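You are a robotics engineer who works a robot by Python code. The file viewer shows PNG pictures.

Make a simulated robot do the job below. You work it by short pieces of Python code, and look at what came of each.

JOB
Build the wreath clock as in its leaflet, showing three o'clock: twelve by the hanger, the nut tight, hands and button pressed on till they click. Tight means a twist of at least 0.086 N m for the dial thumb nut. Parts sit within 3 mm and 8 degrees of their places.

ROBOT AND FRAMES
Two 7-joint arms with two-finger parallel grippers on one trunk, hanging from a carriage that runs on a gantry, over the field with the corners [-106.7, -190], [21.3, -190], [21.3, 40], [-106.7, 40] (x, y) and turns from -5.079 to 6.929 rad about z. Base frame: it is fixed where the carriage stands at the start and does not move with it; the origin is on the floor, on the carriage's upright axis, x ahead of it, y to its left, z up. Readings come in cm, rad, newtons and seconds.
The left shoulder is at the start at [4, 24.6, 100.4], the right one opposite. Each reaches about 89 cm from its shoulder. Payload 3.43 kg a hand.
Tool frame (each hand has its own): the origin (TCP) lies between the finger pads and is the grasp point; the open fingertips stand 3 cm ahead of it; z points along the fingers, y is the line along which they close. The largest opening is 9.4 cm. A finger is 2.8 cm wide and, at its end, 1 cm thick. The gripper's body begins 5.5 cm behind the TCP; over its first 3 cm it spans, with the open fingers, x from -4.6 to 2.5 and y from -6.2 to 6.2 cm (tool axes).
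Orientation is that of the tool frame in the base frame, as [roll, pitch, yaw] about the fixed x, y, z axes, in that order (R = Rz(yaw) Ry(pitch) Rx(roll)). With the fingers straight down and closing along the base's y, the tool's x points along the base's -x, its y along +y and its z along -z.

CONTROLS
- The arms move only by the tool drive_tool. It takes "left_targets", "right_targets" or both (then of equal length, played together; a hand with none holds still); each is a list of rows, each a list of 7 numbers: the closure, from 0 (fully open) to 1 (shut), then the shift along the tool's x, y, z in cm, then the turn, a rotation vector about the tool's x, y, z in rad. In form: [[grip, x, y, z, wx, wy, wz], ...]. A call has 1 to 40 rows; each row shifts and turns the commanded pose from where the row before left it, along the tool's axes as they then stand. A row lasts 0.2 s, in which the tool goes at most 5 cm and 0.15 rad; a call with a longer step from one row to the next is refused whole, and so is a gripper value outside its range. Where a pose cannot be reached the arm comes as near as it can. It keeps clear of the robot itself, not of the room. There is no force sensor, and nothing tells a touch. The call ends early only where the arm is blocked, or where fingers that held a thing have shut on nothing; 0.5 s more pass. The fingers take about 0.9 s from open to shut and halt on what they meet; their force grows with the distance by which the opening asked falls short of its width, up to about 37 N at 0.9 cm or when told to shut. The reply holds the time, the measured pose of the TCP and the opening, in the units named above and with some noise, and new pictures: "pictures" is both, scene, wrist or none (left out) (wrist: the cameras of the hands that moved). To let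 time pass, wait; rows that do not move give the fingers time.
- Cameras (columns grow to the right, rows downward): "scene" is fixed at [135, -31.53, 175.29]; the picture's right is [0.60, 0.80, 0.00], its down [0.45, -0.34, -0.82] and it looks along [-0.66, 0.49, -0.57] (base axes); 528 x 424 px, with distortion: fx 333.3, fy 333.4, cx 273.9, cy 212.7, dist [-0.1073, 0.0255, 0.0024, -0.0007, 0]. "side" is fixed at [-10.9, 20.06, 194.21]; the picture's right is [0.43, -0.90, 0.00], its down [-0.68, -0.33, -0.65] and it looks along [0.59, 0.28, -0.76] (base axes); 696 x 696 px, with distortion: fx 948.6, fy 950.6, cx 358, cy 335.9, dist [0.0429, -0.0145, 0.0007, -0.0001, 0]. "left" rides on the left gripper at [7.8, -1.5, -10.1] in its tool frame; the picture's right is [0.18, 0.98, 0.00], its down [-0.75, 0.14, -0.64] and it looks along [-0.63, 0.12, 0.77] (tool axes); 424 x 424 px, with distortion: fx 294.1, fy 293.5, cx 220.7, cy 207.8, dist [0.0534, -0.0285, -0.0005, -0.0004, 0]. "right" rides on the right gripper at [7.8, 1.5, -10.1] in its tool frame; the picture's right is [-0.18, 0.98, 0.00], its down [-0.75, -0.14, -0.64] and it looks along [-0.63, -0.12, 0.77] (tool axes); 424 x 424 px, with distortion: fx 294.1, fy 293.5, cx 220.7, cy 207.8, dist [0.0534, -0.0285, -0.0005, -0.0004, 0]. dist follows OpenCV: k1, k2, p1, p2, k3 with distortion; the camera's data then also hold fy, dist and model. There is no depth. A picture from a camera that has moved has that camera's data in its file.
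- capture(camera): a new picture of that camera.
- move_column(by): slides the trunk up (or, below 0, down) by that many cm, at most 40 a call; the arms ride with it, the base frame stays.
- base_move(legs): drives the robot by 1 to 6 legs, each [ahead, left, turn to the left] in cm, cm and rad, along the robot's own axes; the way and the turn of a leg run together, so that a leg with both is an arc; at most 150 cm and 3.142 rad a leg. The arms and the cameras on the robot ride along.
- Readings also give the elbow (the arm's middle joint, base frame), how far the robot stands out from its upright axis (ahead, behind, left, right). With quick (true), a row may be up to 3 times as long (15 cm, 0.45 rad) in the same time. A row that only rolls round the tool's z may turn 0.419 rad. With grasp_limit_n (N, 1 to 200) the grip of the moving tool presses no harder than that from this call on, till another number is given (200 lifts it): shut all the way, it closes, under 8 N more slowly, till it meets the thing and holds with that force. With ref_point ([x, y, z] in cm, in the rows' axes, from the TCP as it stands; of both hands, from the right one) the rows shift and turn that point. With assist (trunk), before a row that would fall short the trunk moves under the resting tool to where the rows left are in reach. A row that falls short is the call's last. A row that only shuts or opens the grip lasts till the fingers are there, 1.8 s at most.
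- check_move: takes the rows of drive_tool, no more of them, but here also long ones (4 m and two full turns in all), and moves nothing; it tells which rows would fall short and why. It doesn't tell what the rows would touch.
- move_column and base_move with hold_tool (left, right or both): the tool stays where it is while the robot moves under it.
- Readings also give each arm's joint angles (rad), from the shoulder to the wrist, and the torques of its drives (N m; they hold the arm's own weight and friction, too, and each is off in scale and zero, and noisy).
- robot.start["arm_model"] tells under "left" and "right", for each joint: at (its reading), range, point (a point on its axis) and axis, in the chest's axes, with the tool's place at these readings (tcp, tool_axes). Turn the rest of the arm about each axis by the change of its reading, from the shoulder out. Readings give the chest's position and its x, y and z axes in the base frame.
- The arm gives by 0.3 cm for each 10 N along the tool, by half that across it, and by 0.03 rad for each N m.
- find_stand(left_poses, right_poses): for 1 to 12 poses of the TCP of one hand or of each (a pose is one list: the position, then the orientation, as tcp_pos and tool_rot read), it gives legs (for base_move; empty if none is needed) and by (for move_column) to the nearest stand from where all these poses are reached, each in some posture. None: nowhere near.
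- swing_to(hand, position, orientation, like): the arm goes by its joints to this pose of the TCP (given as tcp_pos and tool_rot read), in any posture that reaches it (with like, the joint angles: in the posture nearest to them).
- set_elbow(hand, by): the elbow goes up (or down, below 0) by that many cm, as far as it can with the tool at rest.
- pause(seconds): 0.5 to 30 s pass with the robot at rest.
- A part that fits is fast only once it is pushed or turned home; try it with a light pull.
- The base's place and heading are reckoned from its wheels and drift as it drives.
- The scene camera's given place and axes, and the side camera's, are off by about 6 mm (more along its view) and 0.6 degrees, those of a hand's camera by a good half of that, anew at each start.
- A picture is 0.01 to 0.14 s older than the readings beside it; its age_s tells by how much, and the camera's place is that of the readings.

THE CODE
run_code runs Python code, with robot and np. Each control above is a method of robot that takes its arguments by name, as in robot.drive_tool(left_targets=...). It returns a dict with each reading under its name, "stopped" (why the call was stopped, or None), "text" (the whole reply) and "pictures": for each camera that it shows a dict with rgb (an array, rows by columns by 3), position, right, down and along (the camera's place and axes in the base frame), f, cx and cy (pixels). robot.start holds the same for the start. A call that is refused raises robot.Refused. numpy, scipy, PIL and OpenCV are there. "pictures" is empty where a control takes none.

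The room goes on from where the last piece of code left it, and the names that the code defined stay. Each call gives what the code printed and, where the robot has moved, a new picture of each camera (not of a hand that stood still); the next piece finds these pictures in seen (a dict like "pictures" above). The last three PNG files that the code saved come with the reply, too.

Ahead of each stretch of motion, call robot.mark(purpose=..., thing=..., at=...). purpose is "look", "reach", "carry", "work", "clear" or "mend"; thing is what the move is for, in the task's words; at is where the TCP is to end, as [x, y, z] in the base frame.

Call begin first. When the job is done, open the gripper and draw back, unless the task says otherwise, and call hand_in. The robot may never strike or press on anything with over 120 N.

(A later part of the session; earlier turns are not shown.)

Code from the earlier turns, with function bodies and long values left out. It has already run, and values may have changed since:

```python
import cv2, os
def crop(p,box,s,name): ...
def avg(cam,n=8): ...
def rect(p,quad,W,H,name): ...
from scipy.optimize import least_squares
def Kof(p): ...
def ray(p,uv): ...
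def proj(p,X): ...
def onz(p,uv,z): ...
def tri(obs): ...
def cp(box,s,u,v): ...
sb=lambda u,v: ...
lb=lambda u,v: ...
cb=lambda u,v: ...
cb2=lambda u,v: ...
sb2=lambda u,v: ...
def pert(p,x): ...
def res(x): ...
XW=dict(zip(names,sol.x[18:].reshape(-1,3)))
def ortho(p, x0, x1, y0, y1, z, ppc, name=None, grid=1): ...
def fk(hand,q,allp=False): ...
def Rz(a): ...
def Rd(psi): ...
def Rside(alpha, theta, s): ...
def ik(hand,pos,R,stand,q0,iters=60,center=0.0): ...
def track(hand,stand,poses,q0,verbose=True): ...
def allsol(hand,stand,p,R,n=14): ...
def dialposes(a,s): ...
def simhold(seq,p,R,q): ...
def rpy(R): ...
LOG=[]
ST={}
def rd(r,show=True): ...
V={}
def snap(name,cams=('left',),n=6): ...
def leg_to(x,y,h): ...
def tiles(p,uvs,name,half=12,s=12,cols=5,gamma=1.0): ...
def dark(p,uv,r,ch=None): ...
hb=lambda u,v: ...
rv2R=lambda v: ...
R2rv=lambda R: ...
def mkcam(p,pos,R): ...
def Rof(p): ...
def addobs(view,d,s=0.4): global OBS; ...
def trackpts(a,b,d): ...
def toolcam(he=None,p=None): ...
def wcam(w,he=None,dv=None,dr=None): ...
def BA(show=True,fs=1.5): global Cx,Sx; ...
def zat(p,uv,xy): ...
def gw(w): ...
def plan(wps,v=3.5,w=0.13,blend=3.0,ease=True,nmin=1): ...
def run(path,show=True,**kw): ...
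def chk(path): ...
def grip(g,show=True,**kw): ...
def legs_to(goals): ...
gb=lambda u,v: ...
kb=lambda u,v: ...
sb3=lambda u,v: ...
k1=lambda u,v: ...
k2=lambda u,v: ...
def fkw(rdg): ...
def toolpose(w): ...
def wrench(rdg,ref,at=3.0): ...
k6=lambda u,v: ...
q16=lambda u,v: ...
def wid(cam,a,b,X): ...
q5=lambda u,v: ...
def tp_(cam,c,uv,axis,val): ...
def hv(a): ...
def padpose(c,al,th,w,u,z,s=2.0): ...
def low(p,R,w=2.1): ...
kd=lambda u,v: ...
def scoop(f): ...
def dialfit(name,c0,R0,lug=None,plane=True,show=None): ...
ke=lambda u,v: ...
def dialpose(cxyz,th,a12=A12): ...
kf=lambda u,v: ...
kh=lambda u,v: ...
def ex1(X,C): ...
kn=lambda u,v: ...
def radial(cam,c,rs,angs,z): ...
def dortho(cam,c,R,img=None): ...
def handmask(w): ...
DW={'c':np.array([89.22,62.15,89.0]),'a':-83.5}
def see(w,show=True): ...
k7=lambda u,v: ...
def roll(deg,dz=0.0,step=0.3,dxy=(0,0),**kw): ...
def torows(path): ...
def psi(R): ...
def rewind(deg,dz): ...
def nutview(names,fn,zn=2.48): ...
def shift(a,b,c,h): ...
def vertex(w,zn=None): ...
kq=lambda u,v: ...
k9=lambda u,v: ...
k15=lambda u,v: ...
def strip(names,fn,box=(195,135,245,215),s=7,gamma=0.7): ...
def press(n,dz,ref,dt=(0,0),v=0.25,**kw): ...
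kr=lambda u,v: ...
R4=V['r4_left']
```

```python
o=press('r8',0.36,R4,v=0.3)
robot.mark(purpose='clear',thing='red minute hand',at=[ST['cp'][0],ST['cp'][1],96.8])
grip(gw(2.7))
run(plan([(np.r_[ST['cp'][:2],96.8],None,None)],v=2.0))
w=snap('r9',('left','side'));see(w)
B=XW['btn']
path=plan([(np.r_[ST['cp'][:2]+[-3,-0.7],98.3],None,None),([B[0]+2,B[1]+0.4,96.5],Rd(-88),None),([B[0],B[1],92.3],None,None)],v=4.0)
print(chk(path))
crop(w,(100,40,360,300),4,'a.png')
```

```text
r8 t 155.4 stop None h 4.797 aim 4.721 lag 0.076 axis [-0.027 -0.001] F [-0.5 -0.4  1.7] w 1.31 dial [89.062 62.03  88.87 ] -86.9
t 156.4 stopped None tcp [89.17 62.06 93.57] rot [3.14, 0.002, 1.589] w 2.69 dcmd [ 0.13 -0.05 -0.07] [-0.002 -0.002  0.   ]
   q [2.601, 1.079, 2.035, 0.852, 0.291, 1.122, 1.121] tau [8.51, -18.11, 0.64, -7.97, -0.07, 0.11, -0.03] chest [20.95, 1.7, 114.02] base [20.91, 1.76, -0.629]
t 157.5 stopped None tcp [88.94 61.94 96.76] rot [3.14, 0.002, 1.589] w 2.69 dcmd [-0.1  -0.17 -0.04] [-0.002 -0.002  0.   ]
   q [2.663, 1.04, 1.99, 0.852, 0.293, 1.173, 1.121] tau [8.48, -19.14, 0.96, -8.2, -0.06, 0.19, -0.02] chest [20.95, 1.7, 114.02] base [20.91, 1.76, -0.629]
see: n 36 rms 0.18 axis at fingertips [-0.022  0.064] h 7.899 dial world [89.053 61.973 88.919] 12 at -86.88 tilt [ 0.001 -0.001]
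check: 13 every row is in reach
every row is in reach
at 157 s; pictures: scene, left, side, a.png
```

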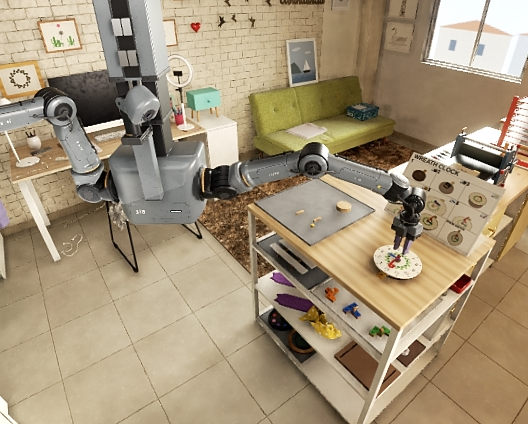

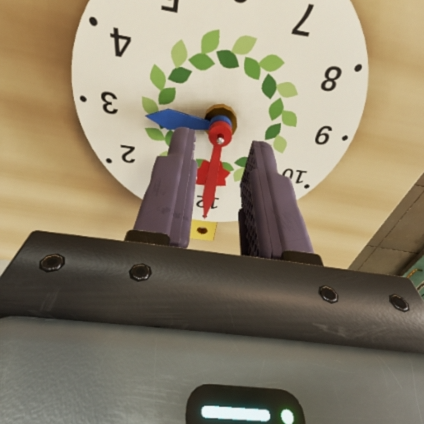

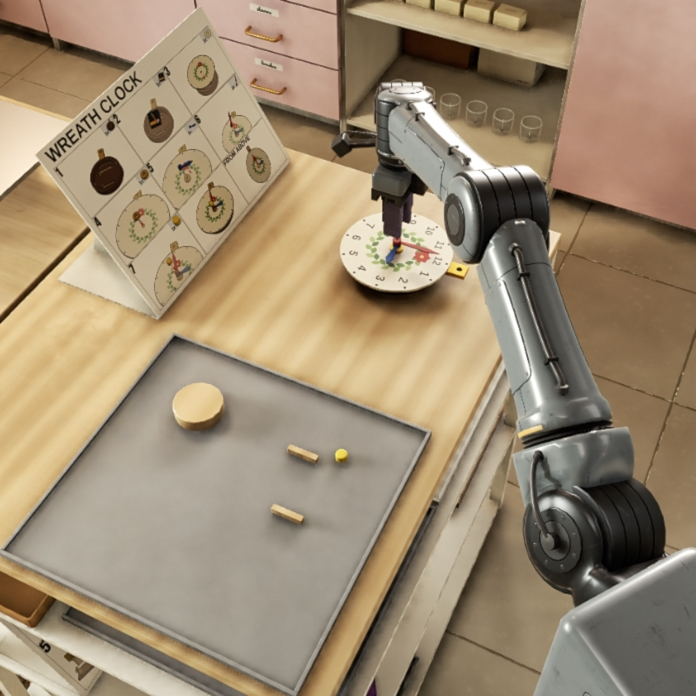

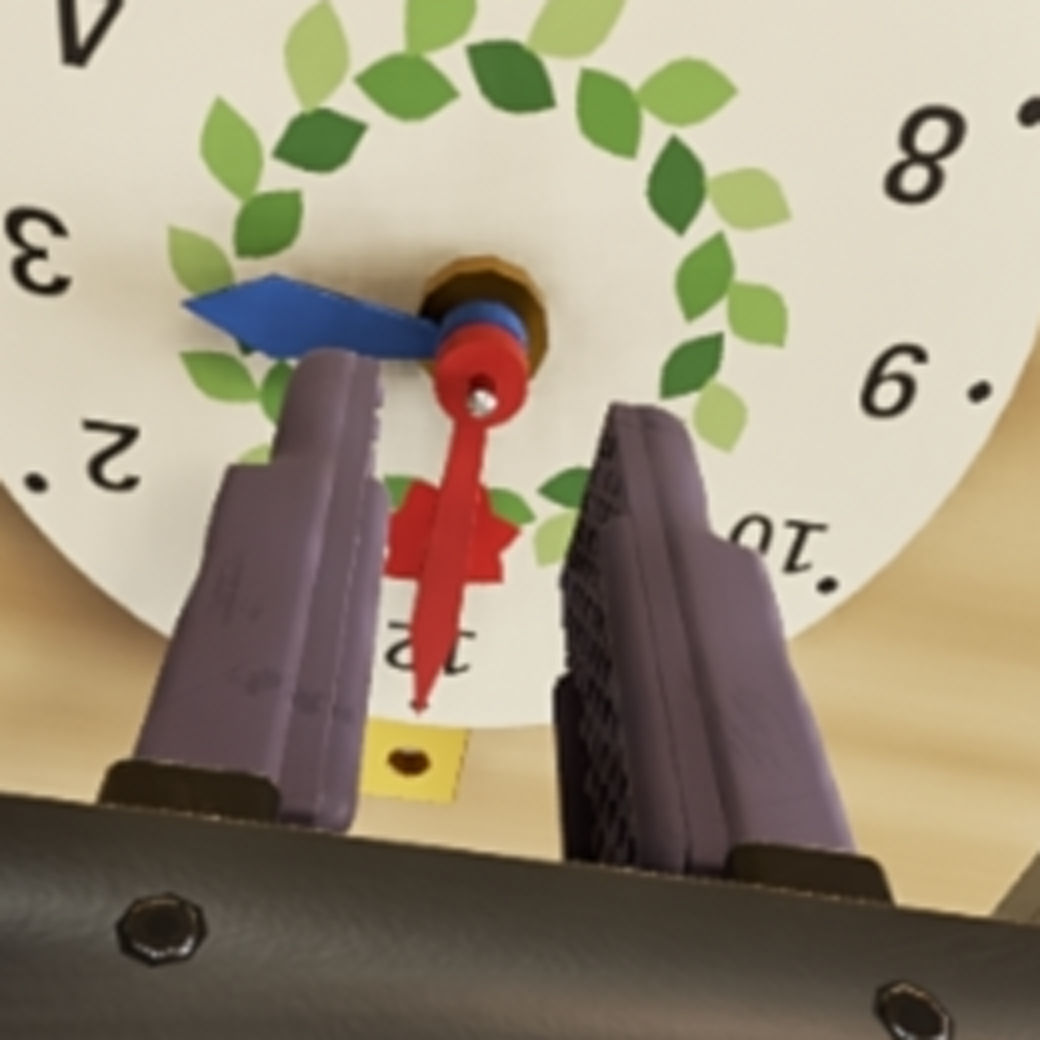

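```python
w=V['r9_left'];o=w['see'];tc=toolcam(p=w)
def dialpt(w,uv,hh):
    o=w['see'];tc=toolcam(p=w)
    q=onz(tc,uv,o['c'][2]-hh);return o['R'].T@(q-o['c']),q
for nm,uv,hh in (('tip',(100+481/4-0.5,40+401/4-0.5),2.85),('redtip',(100+418/4-0.5,40+714/4-0.5),1.8),('bluetip',(100+182/4-0.5,40+303/4-0.5),1.15)):
    d,q=dialpt(w,uv,hh);print(nm,d,q,np.degrees(np.arctan2(d[1],d[0])))
robot.mark(purpose='reach',thing='yellow button',at=[B[0],B[1],89.7])
run(path)
w=snap('y0',('left','side'))
crop(w,(140,60,300,220),6,'a.png')
print(proj(wcam(w),B))
```

```text
tip [-0.051 -0.018  2.85 ] [0.032 0.04  5.049] -160.67500463606586
redtip [ 7.071 -0.125  1.811] [-7.089  0.185  6.099] -1.0123243163919657
bluetip [-0.062 -4.533  1.141] [-0.116 -4.476  6.749] -90.78436032538762
t 160.4 stopped None tcp [51.43 52.9  92.27] rot [3.141, 0.003, 1.606] w 2.69 dcmd [ 0.   -0.2  -0.03] [-0.003 -0.001  0.   ]
   q [2.635, 0.653, 1.199, 2.222, 0.763, 0.37, 0.602] tau [1.18, -10.95, -3.17, -3.36, -0.16, 0.2, -0.03] chest [20.94, 1.7, 113.99] base [20.91, 1.76, -0.629]
[[219.022 139.432]]
at 160 s; pictures: scene, left, side, a.png
```

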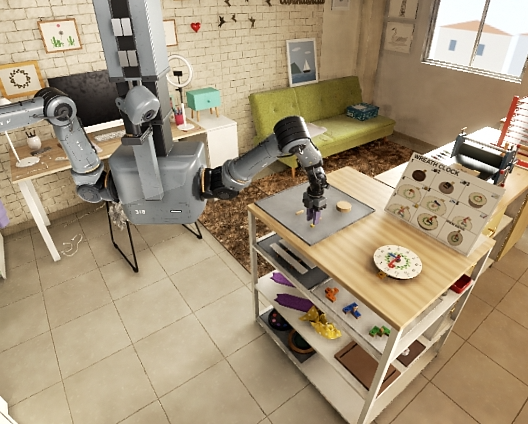

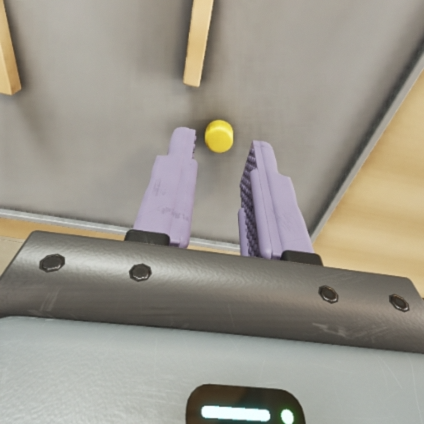

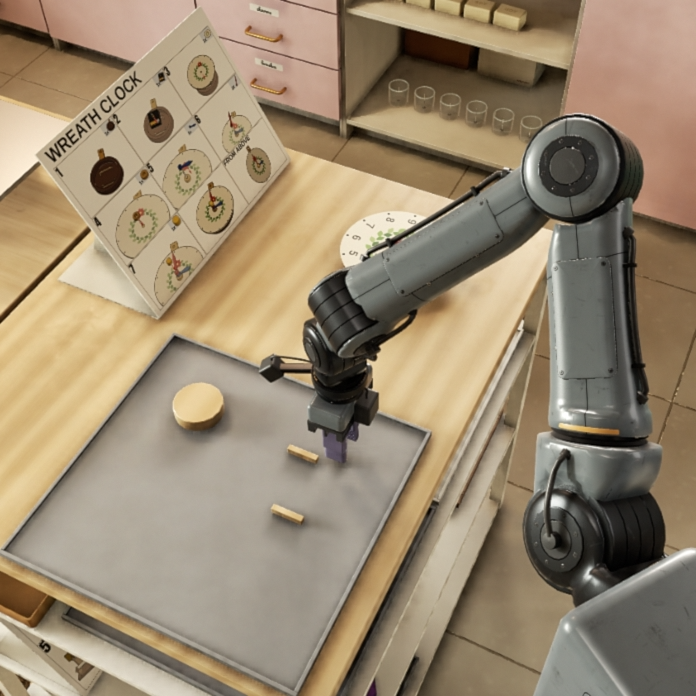

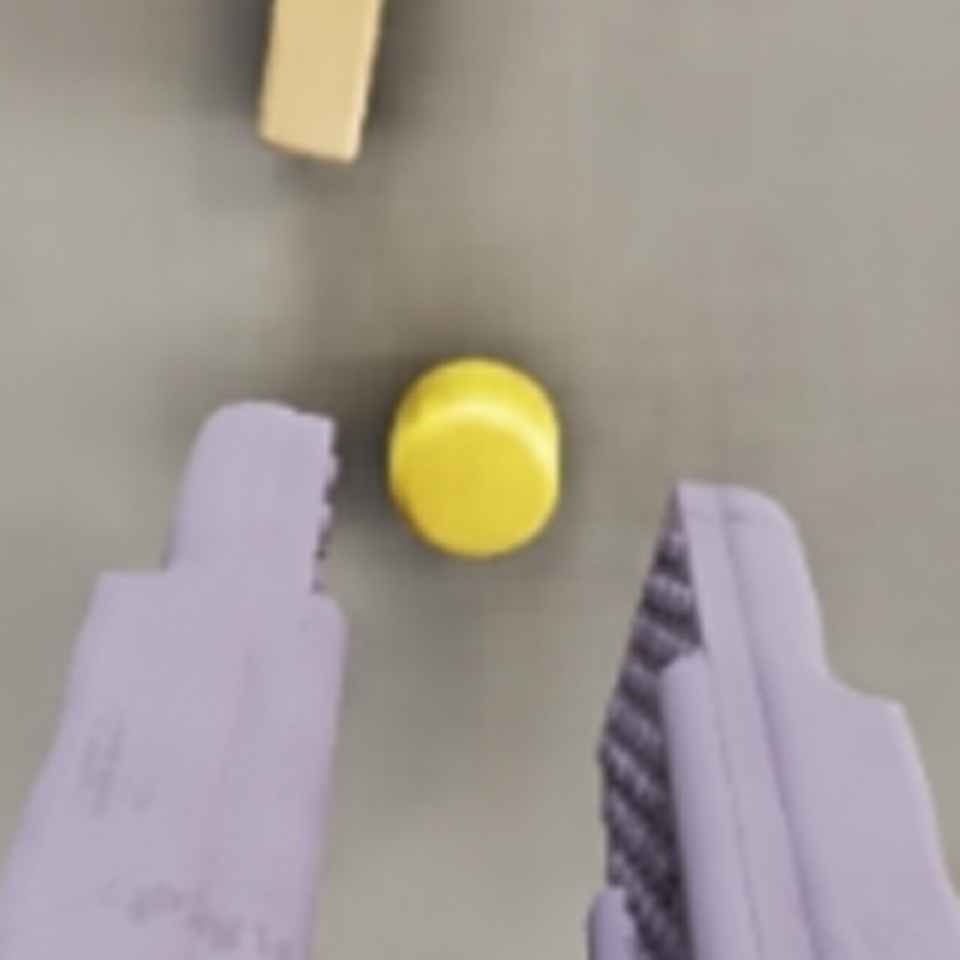

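```python
def btn_edge(w,c0,angs):
    im=w['rgb'].astype(float);Y=(im[...,0]+im[...,1])/2-im[...,2]
    from scipy.ndimage import map_coordinates
    pts=[]
    for a in angs:
        rr=np.arange(5,30,0.1);u=c0[0]+rr*np.cos(a);v=c0[1]+rr*np.sin(a)
        y=map_coordinates(Y,[v,u],order=3);g=-np.gradient(y);k=g.argmax();pts.append((u[k],v[k]))
    return np.array(pts)
w=V['y0_left'];tc=toolcam(p=w);p,R=toolpose(w)
E=btn_edge(w,(218.6,136),np.linspace(0,2*np.pi,48,endpoint=False))
th=np.linspace(0,2*np.pi,120,endpoint=False)
def sil(tc,x,y,zb,r,H,ch=0.1):
    P=np.vstack([np.c_[x+rr*np.cos(th),y+rr*np.sin(th),np.full(len(th),z)] for rr,z in ((r,zb),(r,zb-H+ch),(r-ch,zb-H))])
    return cv2.convexHull(proj(tc,P).astype(np.float32))
def sres(h,E): return np.array([cv2.pointPolygonTest(h,(float(a),float(b)),True) for a,b in E])
zb=p[2]-86.56
s=least_squares(lambda x:sres(sil(tc,x[0]-1,x[1]-1,zb,x[2],x[3]),E),[1,1,0.8,0.9],diff_step=1e-2)
print(s.x-[1,1,0,0],s.fun.std(),zb,p,p+R@[s.x[0]-1,s.x[1]-1,zb])
BT=s.x-[1,1,0,0]
```

```text
[ 0.106 -0.028  0.803  0.906] 0.20755342713559363 5.748769292811971 [51.461 52.959 92.309] [51.424 53.047 86.56 ]
at 160 s; pictures: none, as the robot has not moved
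```

```python
tgt=ST['cp']+ST['cR']@[BT[0],BT[1],0];tgt[2]=89.72
robot.mark(purpose='reach',thing='yellow button',at=list(tgt))
run(plan([(tgt,None,None)],v=1.2))
w=snap('y1',('left',))
grip(1.0)
w=snap('y2',('left',))
strip(['y1','y2'],'a.png')
```

```text
t 161.4 stopped None tcp [51.46 53.16 89.74] rot [3.141, 0.003, 1.606] w 2.69 dcmd [ 0.07 -0.05  0.02] [-0.003 -0.001  0.   ]
   q [2.637, 0.717, 1.239, 2.208, 0.742, 0.307, 0.6] tau [1.99, -11.54, -3.06, -3.01, -0.07, 0.12, -0.04] chest [20.94, 1.7, 113.99] base [20.91, 1.76, -0.629]
t 162.2 stopped None tcp [51.48 53.16 89.75] rot [3.141, 0.003, 1.606] w 1.48 dcmd [ 0.09 -0.05  0.03] [-0.003 -0.001  0.   ]
   q [2.637, 0.717, 1.237, 2.208, 0.742, 0.307, 0.6] tau [1.26, -11.31, -3.28, -3.2, -0.03, 0.19, -0.03] chest [20.95, 1.7, 113.99] base [20.91, 1.76, -0.629]
at 162 s; pictures: scene, left, side, a.png
```

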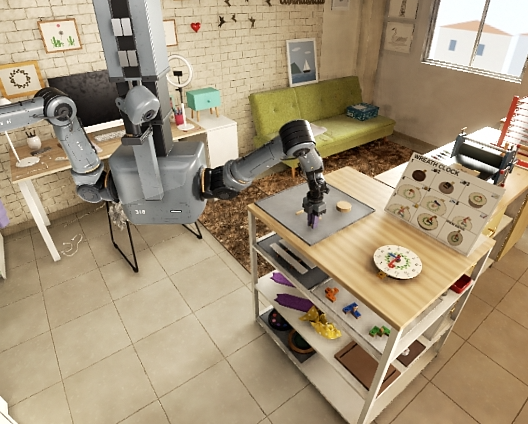

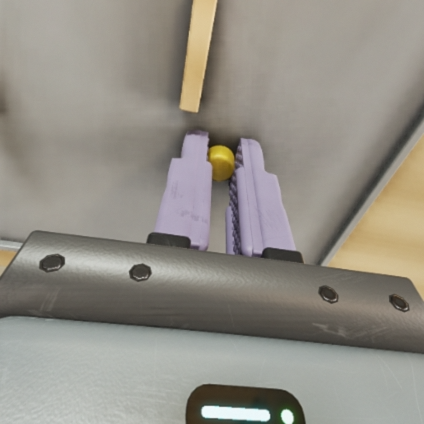

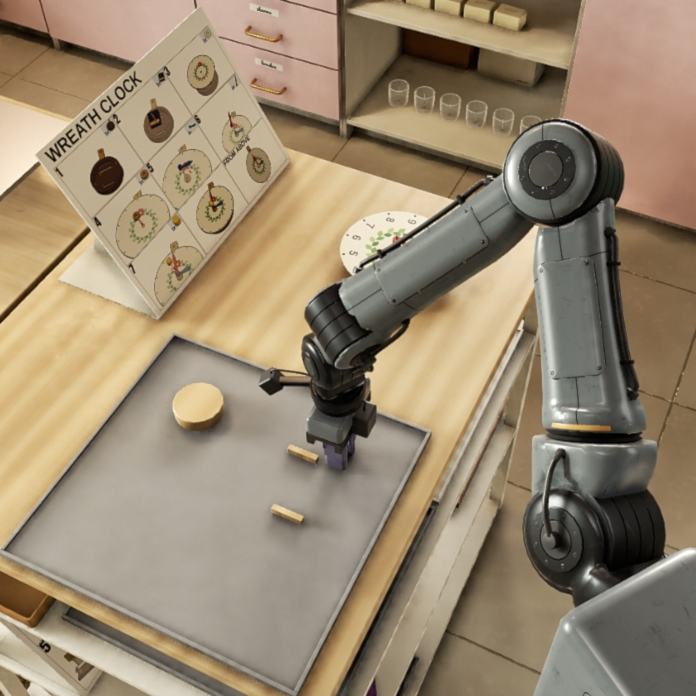

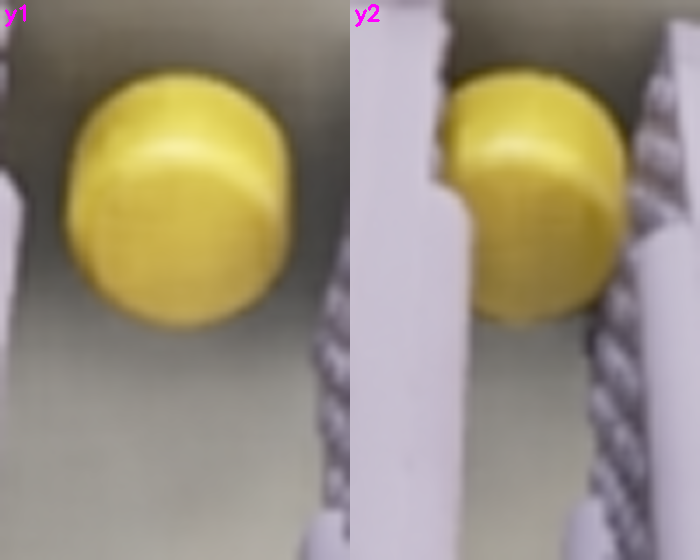

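```python
w=V['y1_left'];tc=toolcam(p=w);p,R=toolpose(w)
c0=proj(tc,np.array([0,0,2.7]))[0]
E=btn_edge(w,c0,np.linspace(0,2*np.pi,48,endpoint=False))
zb=p[2]-86.56
s=least_squares(lambda x:sres(sil(tc,x[0]-1,x[1]-1,zb,x[2],x[3]),E),[1,1,0.8,0.9],diff_step=1e-2);print(s.x-[1,1,0,0],s.fun.std(),zb)
s=least_squares(lambda x:sres(sil(tc,x[0]-1,x[1]-1,x[2],0.8,0.9),E),[1,1,3.15],diff_step=3e-3);print(s.x-[1,1,0],s.fun.std(),zb)
ZB=zb
c=ST['cp'].copy();T=np.array([89.05,62.1,96.0])
path=plan([(c+[0,0,4.5],None,None),(c+[5,1.2,8],None,None),(T+[-3,-0.7,2.3],Rd(-89),None),(T+[0,0,1.2],None,None),(T,None,None)],v=3.5,blend=2.0)
t=chk(path)
if 'every' in t:
    robot.mark(purpose='carry',thing='yellow button',at=[T[0],T[1],94.4])
    run(path);w=snap('y3',('left','side'));see(w)
    strip(['y2','y3'],'a.png')
```

```text
[-0.087  0.087  0.785  0.975] 0.19350730941592903 3.1546077346688577
[-0.11   0.091  3.15 ] 0.25062961469514516 3.1546077346688577
check: 16 every row is in reach
t 165.9 stopped None tcp [89.3  62.04 95.89] rot [-3.138, -0.002, 1.59] w 1.45 dcmd [ 0.25 -0.06 -0.11] [0.002 0.004 0.002]
   q [2.581, 1.079, 1.965, 0.773, 0.539, 1.168, 1.33] tau [8.45, -18.26, 0.28, -7.88, 0.01, 0.18, -0.02] chest [21.02, 1.84, 113.96] base [20.91, 1.76, -0.629]
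see: n 37 rms 0.16 axis at fingertips [ 0.027 -0.224] h 6.990 dial world [89.14  62.048 88.939] 12 at -86.86 tilt [ 0.001 -0.001]
at 166 s; pictures: scene, left, side, a.png
```

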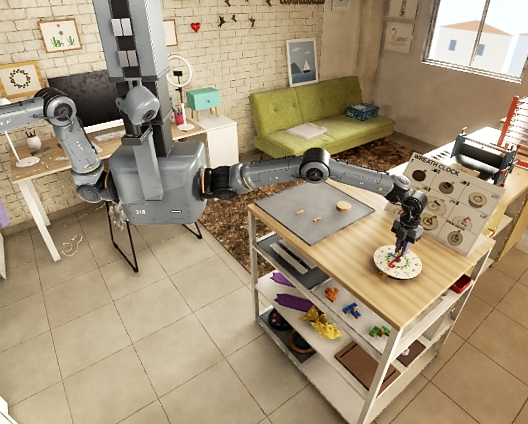

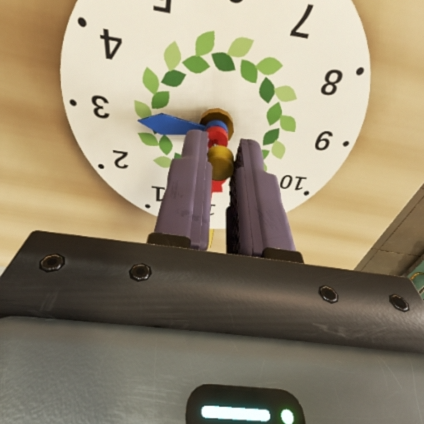

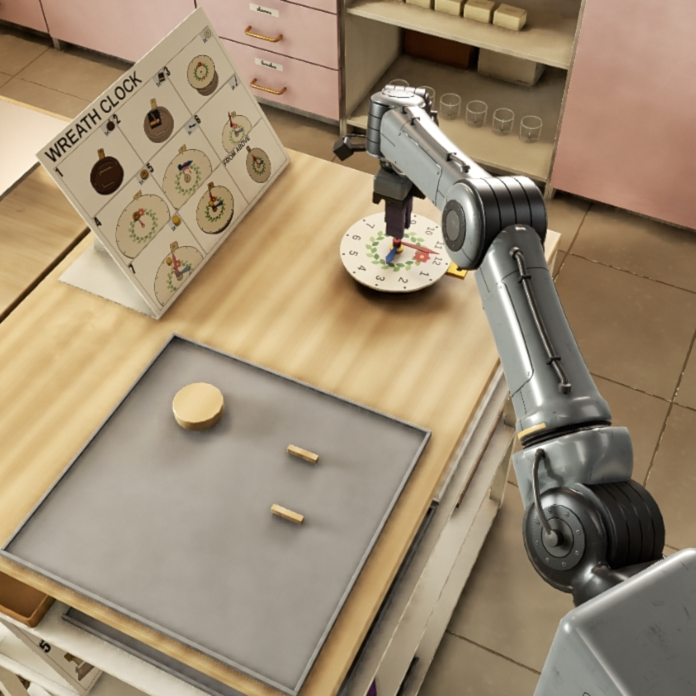

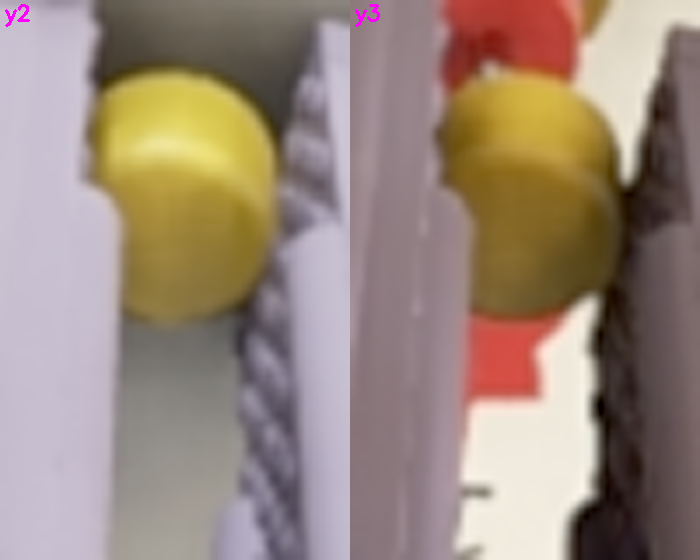

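```python
from PIL import Image
def big(w,fit=None,box=(196,126,248,192),sc=13,gain=1.0):
    im=np.clip(w['rgb'][box[1]:box[3],box[0]:box[2]].astype(float)*gain,0,255).astype(np.uint8)
    im=cv2.resize(im,None,fx=sc,fy=sc,interpolation=cv2.INTER_CUBIC)
    tc=toolcam(p=w)
    def dr(P,col):
        for u in proj(tc,P): cv2.circle(im,(int((u[0]+0.5-box[0])*sc),int((u[1]+0.5-box[1])*sc)),1,col,-1)
    if fit is not None:
        x,y,zb=fit;t=th[::2]
        for rr,z in ((0.8,zb),(0.8,zb-0.8),(0.7,zb-0.9)): dr(np.c_[x+rr*np.cos(t),y+rr*np.sin(t),np.full(len(t),z)],(0,0,255))
    if 'see' in w:
        o=w['see'];t=th[::6]
        dr(o['c']+np.c_[0.15*np.cos(t),0.15*np.sin(t),np.full(len(t),2.85)]@o['R'].T,(0,255,0))
        t=th[::2];dr(o['c']+np.c_[0.7*np.cos(t),0.7*np.sin(t),np.full(len(t),2.3)]@o['R'].T,(0,255,0))
    return im
w=V['y2_left'];tc=toolcam(p=w)
E=btn_edge(w,proj(tc,np.array([-0.1,0,2.7]))[0],np.r_[np.linspace(-2.3,-0.3,20),np.linspace(0.9,1.9,10)])
s=least_squares(lambda x:sres(sil(tc,x[0]-1,x[1]-1,ZB,0.8,0.9),E),[1,1],diff_step=3e-3);print(s.x-[1,1],s.fun.round(2));F2=np.r_[s.x-1,ZB]
w=V['y3_left'];tc=toolcam(p=w)
Image.fromarray(np.hstack([big(V['y1_left'],(-0.11,0.091,3.15)),big(V['y2_left'],F2),big(V['y3_left'],F2,gain=1.3)])).save('a.png')
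Image.fromarray(np.hstack([big(V['y1_left']),big(V['y2_left']),big({k:v for k,v in V['y3_left'].items() if k!='see'},gain=1.3)])).save('b.png')
```

```text
[-0.11   0.018] [ 1.45  0.04 -0.33 -0.33 -0.46 -0.31 -0.36 -0.33 -0.2  -0.28 -0.38 -0.29 -0.12  0.   -0.01  0.21  0.26  0.14  0.23  0.27 -0.15 -0.22  0.1  -0.19 -0.16 -0.32
 -0.47 -0.39 -0.3  -0.1 ]
at 166 s; pictures: none, as the robot has not moved
```

```python
import os
print(os.getcwd(),[f for f in os.listdir('.')][:30])
Image.fromarray(np.hstack([big(V['y1_left'],(-0.11,0.091,3.15),sc=10),big(V['y2_left'],F2,sc=10),big(V['y3_left'],F2,gain=1.3,sc=10)])).save('a.png')
Image.fromarray(np.hstack([big(V['y1_left'],sc=10),big(V['y2_left'],sc=10),big({k:v for k,v in V['y3_left'].items() if k!='see'},gain=1.3,sc=10)])).save('b.png')
```

```text
/workdir/runs/start0 ['now.json', '.link', '.new', 'a.png', '.mark', 'c.png', '.shown', 'printed.txt', 'pics', 'b.png']
at 166 s; pictures: a.png, b.png
```

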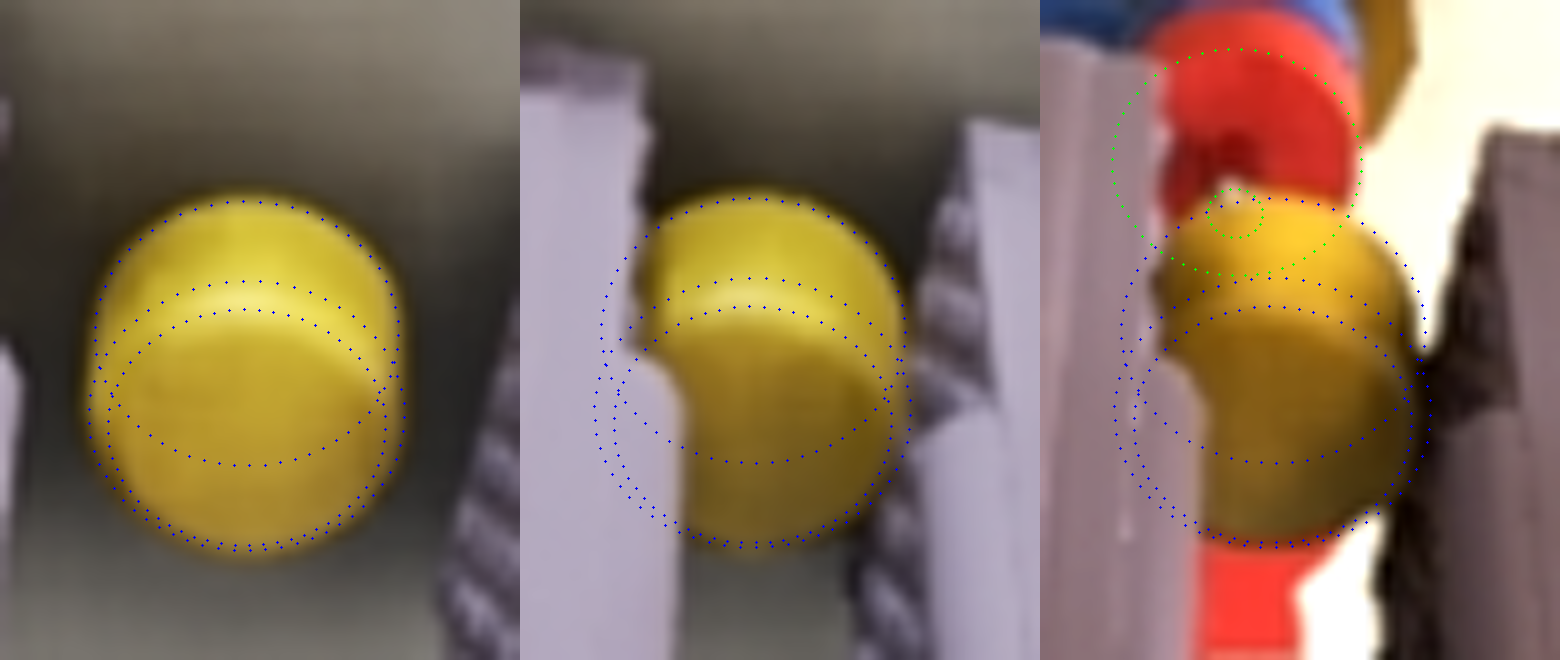

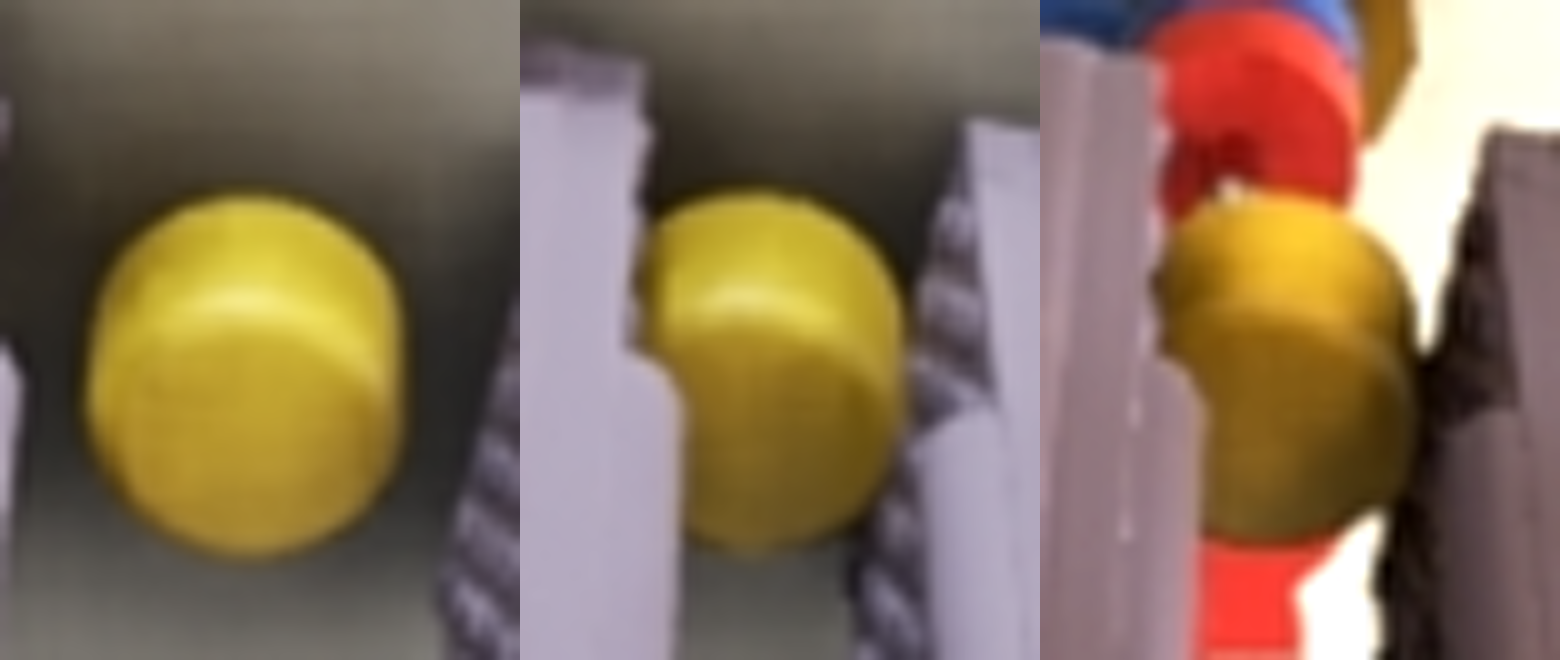

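```python
Y3=V['y3_left'];AIM=np.array([-0.12,0.0])
o=press('y4',0.75,Y3,dt=Y3['see']['ax3'][:2]-AIM,v=0.4)
Image.fromarray(big(V['y4_left'],(-0.11,0,ZB),gain=1.3,sc=10)).save('a.png')
```

```text
y4 t 166.8 stop None h 6.221 aim 6.240 lag -0.019 axis [-0.173  0.201] F [ 0.5 -0.5 -1.6] w 1.45 dial [89.169 62.035 88.944] -86.8
at 167 s; pictures: scene, left, side, a.png
```

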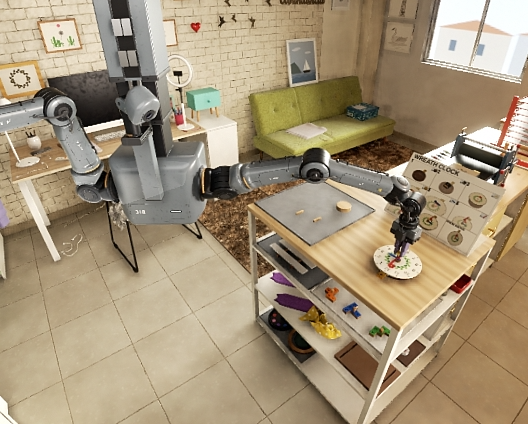

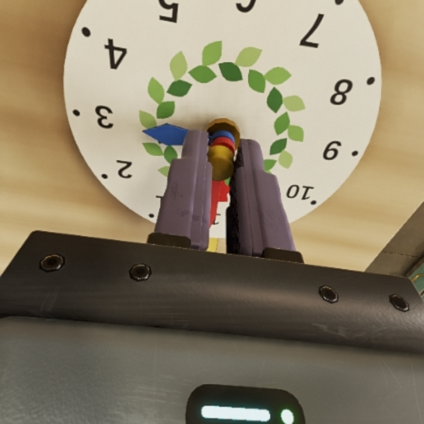

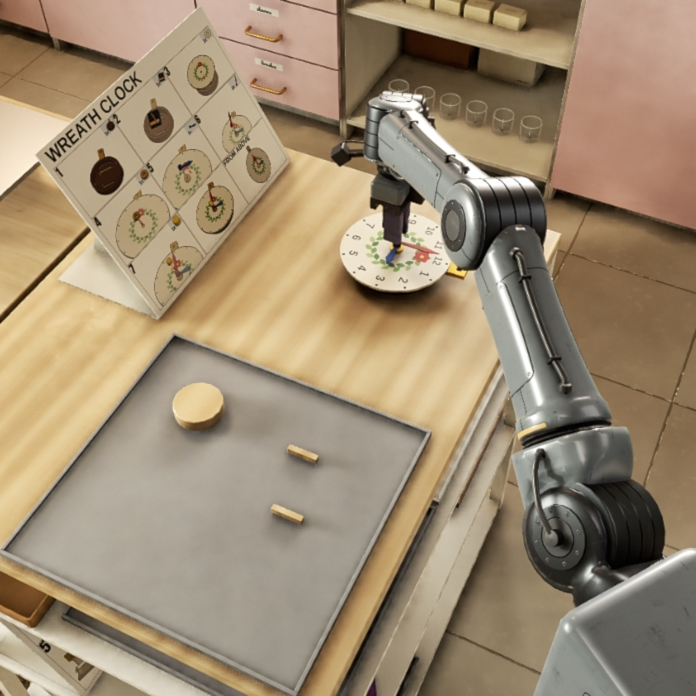

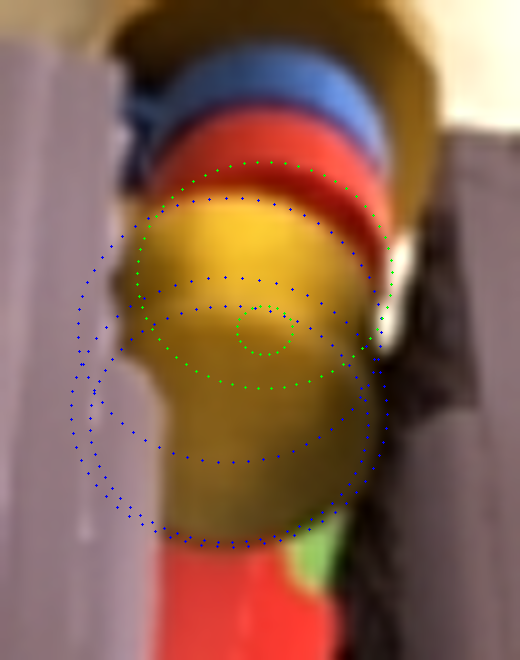

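```python
for k,w in V.items():
    if k.endswith('_left') and 'see' in w and k[0] in 'bry':
        o=w['see'];pred=w['cp']+w['cR']@o['ax3']
        print(k,'t',w['rd']['t'],'cp',w['cp'].round(3),'psi %.1f'%psi(w['cR']),'ax3',o['ax3'][:2].round(3),'h %.2f'%o['h'],'shaft in cmd frame',pred[:2].round(3),'read-cmd',(w['tp']-w['cp']).round(2),R2rv(w['cR'].T@w['tR']).round(4))
print(LOG[-1].keys());print(LOG[-1]['text'][:1500] if 'text' in LOG[-1] else LOG[-1])
for r in LOG[-3:]: print({k:v for k,v in r.items() if 'left' in k or 'chest' in k})
```

```text
b3_left t 129.7 cp [88.99 62.13 96.6 ] psi -177.2 ax3 [0.032 0.015] h 7.49 shaft in cmd frame [89.023 62.117] read-cmd [ 0.06 -0.04 -0.14] [-0.002  0.003  0.001]
b4_left t 131.4 cp [89.094 62.104 93.963] psi -177.2 ax3 [-0.085  0.009] h 4.96 shaft in cmd frame [89.01  62.091] read-cmd [ 0.03 -0.09 -0.06] [-0.001  0.002  0.004]
b5_left t 133.0 cp [89.074 62.103 92.963] psi -177.2 ax3 [-0.087 -0.002] h 4.03 shaft in cmd frame [88.987 62.1  ] read-cmd [ 0.05 -0.07 -0.  ] [-0.001  0.002  0.004]
b6_left t 133.6 cp [89.074 62.103 92.563] psi -177.2 ax3 [-0.08  -0.026] h 3.94 shaft in cmd frame [88.993 62.124] read-cmd [0.15 0.09 0.32] [-0.003 -0.001  0.003]
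b7_left t 134.3 cp [89.074 62.103 92.213] psi -177.2 ax3 [-0.083 -0.025] h 3.94 shaft in cmd frame [88.99  62.123] read-cmd [0.18 0.09 0.67] [-0.003 -0.003  0.003]
b8_left t 135.6 cp [89.074 62.103 93.213] psi -177.2 ax3 [-0.08  -0.027] h 3.94 shaft in cmd frame [88.992 62.125] read-cmd [ 0.12 -0.18 -0.11] [-0.002  0.001 -0.001]
r3_left t 149.1 cp [89.06 62.09 96.7 ] psi -87.8 ax3 [ 0.015 -0.026] h 7.80 shaft in cmd frame [89.033 62.104] read-cmd [ 0.1  -0.02  0.05] [-0.003 -0.001 -0.002]
r4_left t 150.4 cp [89.038 62.128 95.049] psi -87.8 ax3 [-0.013 -0.021] h 6.13 shaft in cmd frame [89.017 62.113] read-cmd [ 0.04  0.03 -0.03] [-0.004 -0.001  0.001]
r5_left t 151.9 cp [89.022 62.137 94.199] psi -89.0 ax3 [-0.051  0.023] h 5.21 shaft in cmd frame [89.046 62.086] read-cmd [ 0.01 -0.07 -0.06] [-0.005 -0.003 -0.002]
r6_left t 153.4 cp [89.043 62.107 92.999] psi -89.0 ax3 [-0.027 -0.005] h 4.80 shaft in cmd frame [89.039 62.08 ] read-cmd [ 0.07 -0.15  0.63] [ 0.001 -0.    -0.001]
r7_left t 154.9 cp [89.043 62.107 93.999] psi -89.0 ax3 [-0.025  0.006] h 4.80 shaft in cmd frame [89.049 62.083] read-cmd [ 0.06 -0.17 -0.04] [-0.004  0.    -0.   ]
r8_left t 155.4 cp [89.043 62.107 93.639] psi -89.0 ax3 [-0.027 -0.001] h 4.80 shaft in cmd frame [89.042 62.08 ] read-cmd [ 0.06 -0.06 -0.01] [-0.002 -0.002 -0.   ]
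r9_left t 157.5 cp [89.043 62.107 96.8  ] psi -89.0 ax3 [-0.022  0.064] h 7.90 shaft in cmd frame [89.107 62.086] read-cmd [-0.1  -0.17 -0.04] [-0.002 -0.002 -0.   ]
y3_left t 165.9 cp [89.05 62.1  96.  ] psi -89.0 ax3 [ 0.027 -0.224] h 6.99 shaft in cmd frame [88.826 62.123] read-cmd [ 0.25 -0.06 -0.11] [ 0.004  0.002 -0.002]
y4_left t 166.8 cp [88.824 62.243 95.25 ] psi -89.0 ax3 [-0.173  0.201] h 6.22 shaft in cmd frame [89.028 62.074] read-cmd [ 0.12 -0.07 -0.04] [ 0.004  0.002 -0.002]
dict_keys(['stopped', 'text', 't', 'left_tcp_pos', 'left_tool_rot', 'left_width', 'left_joint angles', 'left_joint torques', 'left_elbow', 'right_tcp_pos', 'right_tool_rot', 'right_width', 'right_joint angles', 'right_joint torques', 'right_elbow', "left joints allow a turn about the tool's z of", 'trunk travel left (down, up)', 'robot x, y, heading', 'stands out', 'chest position', 'chest axes'])
t: 166.8
left_tcp_pos: [88.94, 62.17, 95.21]
left_tool_rot: [-3.138, -0.002, 1.59]
left_width: 1.45
left_joint angles: [2.576, 1.082, 1.955, 0.791, 0.543, 1.145, 1.325]
left_joint torques: [8.22, -18.21, 0.61, -8.75, -0.13, 0.29, -0.03]
left_elbow: [63.37, 40.28, 124.66]
right_tcp_pos: [35.62, -51.35, 127.43]
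right_tool_rot: [3.141, 0.0, 2.518]
right_width: 9.37
right_joint angles: [2.929, -0.094, 2.505, 1.506, 1.318, 1.363, -2.445]
right_joint torques: [12.16, -0.68, -1.13, -8.59, -0.14, 0.15, -0.07]
right_elbow: [18.32, -25.11, 146.22]
left joints allow a turn about the tool's z of: [4.887, -2.793]
trunk travel left (down, up): [-53.3, 24.8]
robot x, y, heading: [20.91, 1.76, -0.629]
stands out: [48.3, 9.4, 96.5, 45.3]
chest position: [21.02, 1.83, 113.96]
chest axes: [[0.8124, -0.5831, 0.0], [0.5831, 0.8124, -0.0001], [0.0, 0.0001, 1.0]]
{'left_tcp_pos': [51.48, 53.16, 89.75], 'left_tool_rot': [3.141, 0.003, 1.606], 'left_width': 1.48, 'left_joint angles': [2.637, 0.717, 1.237, 2.208, 0.742, 0.307, 0.6], 'left_joint torques': [1.26, -11.31, -3.28, -3.2, -0.03, 0.19, -0.03], 'left_elbow': [61.57, 32.97, 134.93], "left joints allow a turn about the tool's z of": [3.665, -2.443], 'trunk travel left (down, up)': [-53.3, 24.8], 'chest position': [20.95, 1.7, 113.99], 'chest axes': [[0.8124, -0.5831, 0.0], [0.5831, 0.8124, 0.0], [0.0, 0.0, 1.0]]}
{'left_tcp_pos': [89.3, 62.04, 95.89], 'left_tool_rot': [-3.138, -0.002, 1.59], 'left_width': 1.45, 'left_joint angles': [2.581, 1.079, 1.965, 0.773, 0.539, 1.168, 1.33], 'left_joint torques': [8.45, -18.26, 0.28, -7.88, 0.01, 0.18, -0.02], 'left_elbow': [63.18, 39.88, 124.57], "left joints allow a turn about the tool's z of": [4.887, -2.793], 'trunk travel left (down, up)': [-53.3, 24.8], 'chest position': [21.02, 1.84, 113.96], 'chest axes': [[0.8124, -0.583, 0.0], [0.583, 0.8124, 0.0], [0.0, 0.0, 1.0]]}
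{'left_tcp_pos': [88.94, 62.17, 95.21], 'left_tool_rot': [-3.138, -0.002, 1.59], 'left_width': 1.45, 'left_joint angles': [2.576, 1.082, 1.955, 0.791, 0.543, 1.145, 1.325], 'left_joint torques': [8.22, -18.21, 0.61, -8.75, -0.13, 0.29, -0.03], 'left_elbow': [63.37, 40.28, 124.66], "left joints allow a turn about the tool's z of": [4.887, -2.793], 'trunk travel left (down, up)': [-53.3, 24.8], 'chest position': [21.02, 1.83, 113.96], 'chest axes': [[0.8124, -0.5831, 0.0], [0.5831, 0.8124, -0.0001], [0.0, 0.0001, 1.0]]}
at 167 s; pictures: none, as the robot has not moved
```

```python
Y4=V['y4_left']
o=press('y5',0.08,Y4,dt=Y4['see']['ax3'][:2]-AIM,v=0.15)
Image.fromarray(big(V['y5_left'],(-0.11,0,ZB),gain=1.3,sc=10)).save('a.png')
```

```text
y5 t 167.8 stop None h 6.224 aim 6.141 lag 0.083 axis [-0.091 -0.031] F [-0.6  0.5  1.7] w 1.45 dial [89.139 62.099 88.924] -86.8
at 168 s; pictures: scene, side, a.png
```

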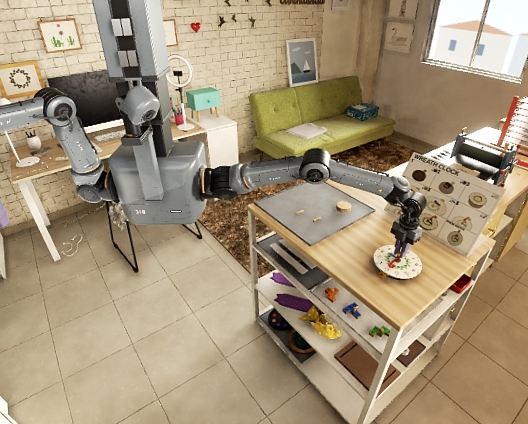

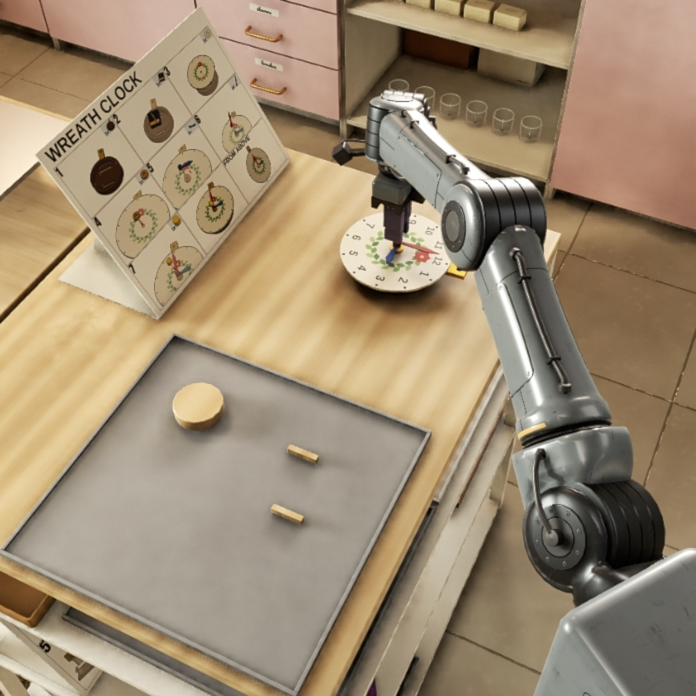

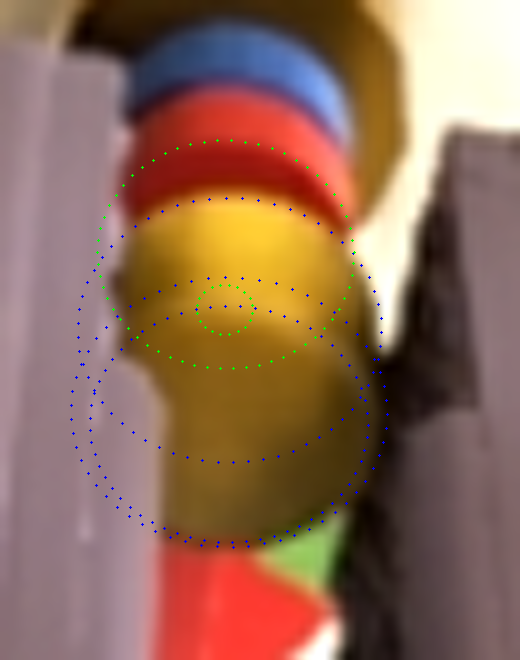

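```python
robot.mark(purpose='work',thing='yellow button',at=[ST['cp'][0],ST['cp'][1],94.4])
o=press('y6',0.6,Y4,dt=(0.01,-0.01),v=0.2)
Image.fromarray(big(V['y6_left'],(-0.11,0,ZB),gain=1.3,sc=10)).save('a.png')
```

```text
y6 t 169.0 stop None h 5.702 aim 5.541 lag 0.161 axis [-0.048 -0.003] F [-0.3  0.3  2. ] w 1.45 dial [89.087 62.009 88.897] -86.9
at 169 s; pictures: scene, left, side, a.png
```

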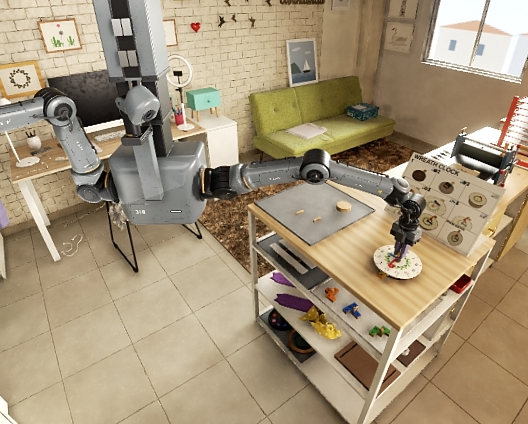

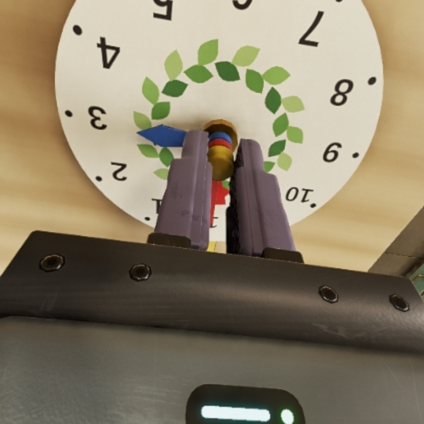

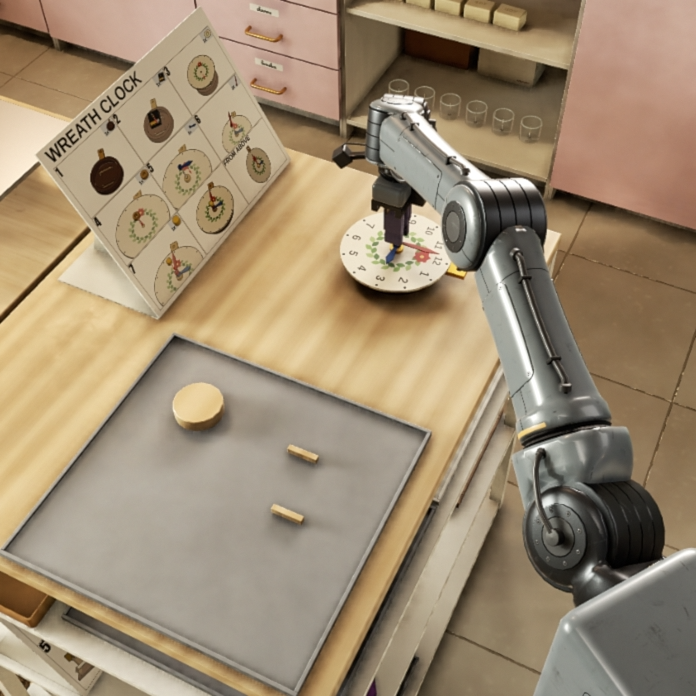

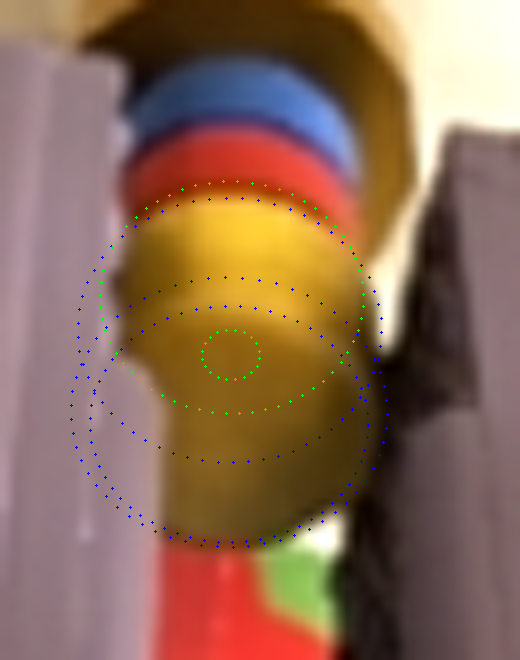

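```python
o=press('y7',0.8,Y4,dt=(0.02,0),v=0.2)
Image.fromarray(np.hstack([big(V[n+'_left'],(-0.11,0,ZB),gain=1.3,sc=10) for n in ('y6','y7')])).save('a.png')
```

```text
y7 t 170.5 stop None h 5.578 aim 4.741 lag 0.837 axis [-0.085 -0.002] F [-5.2 -2.4 16.3] w 1.45 dial [89.166 62.045 88.975] -86.8
at 171 s; pictures: scene, side, a.png
```

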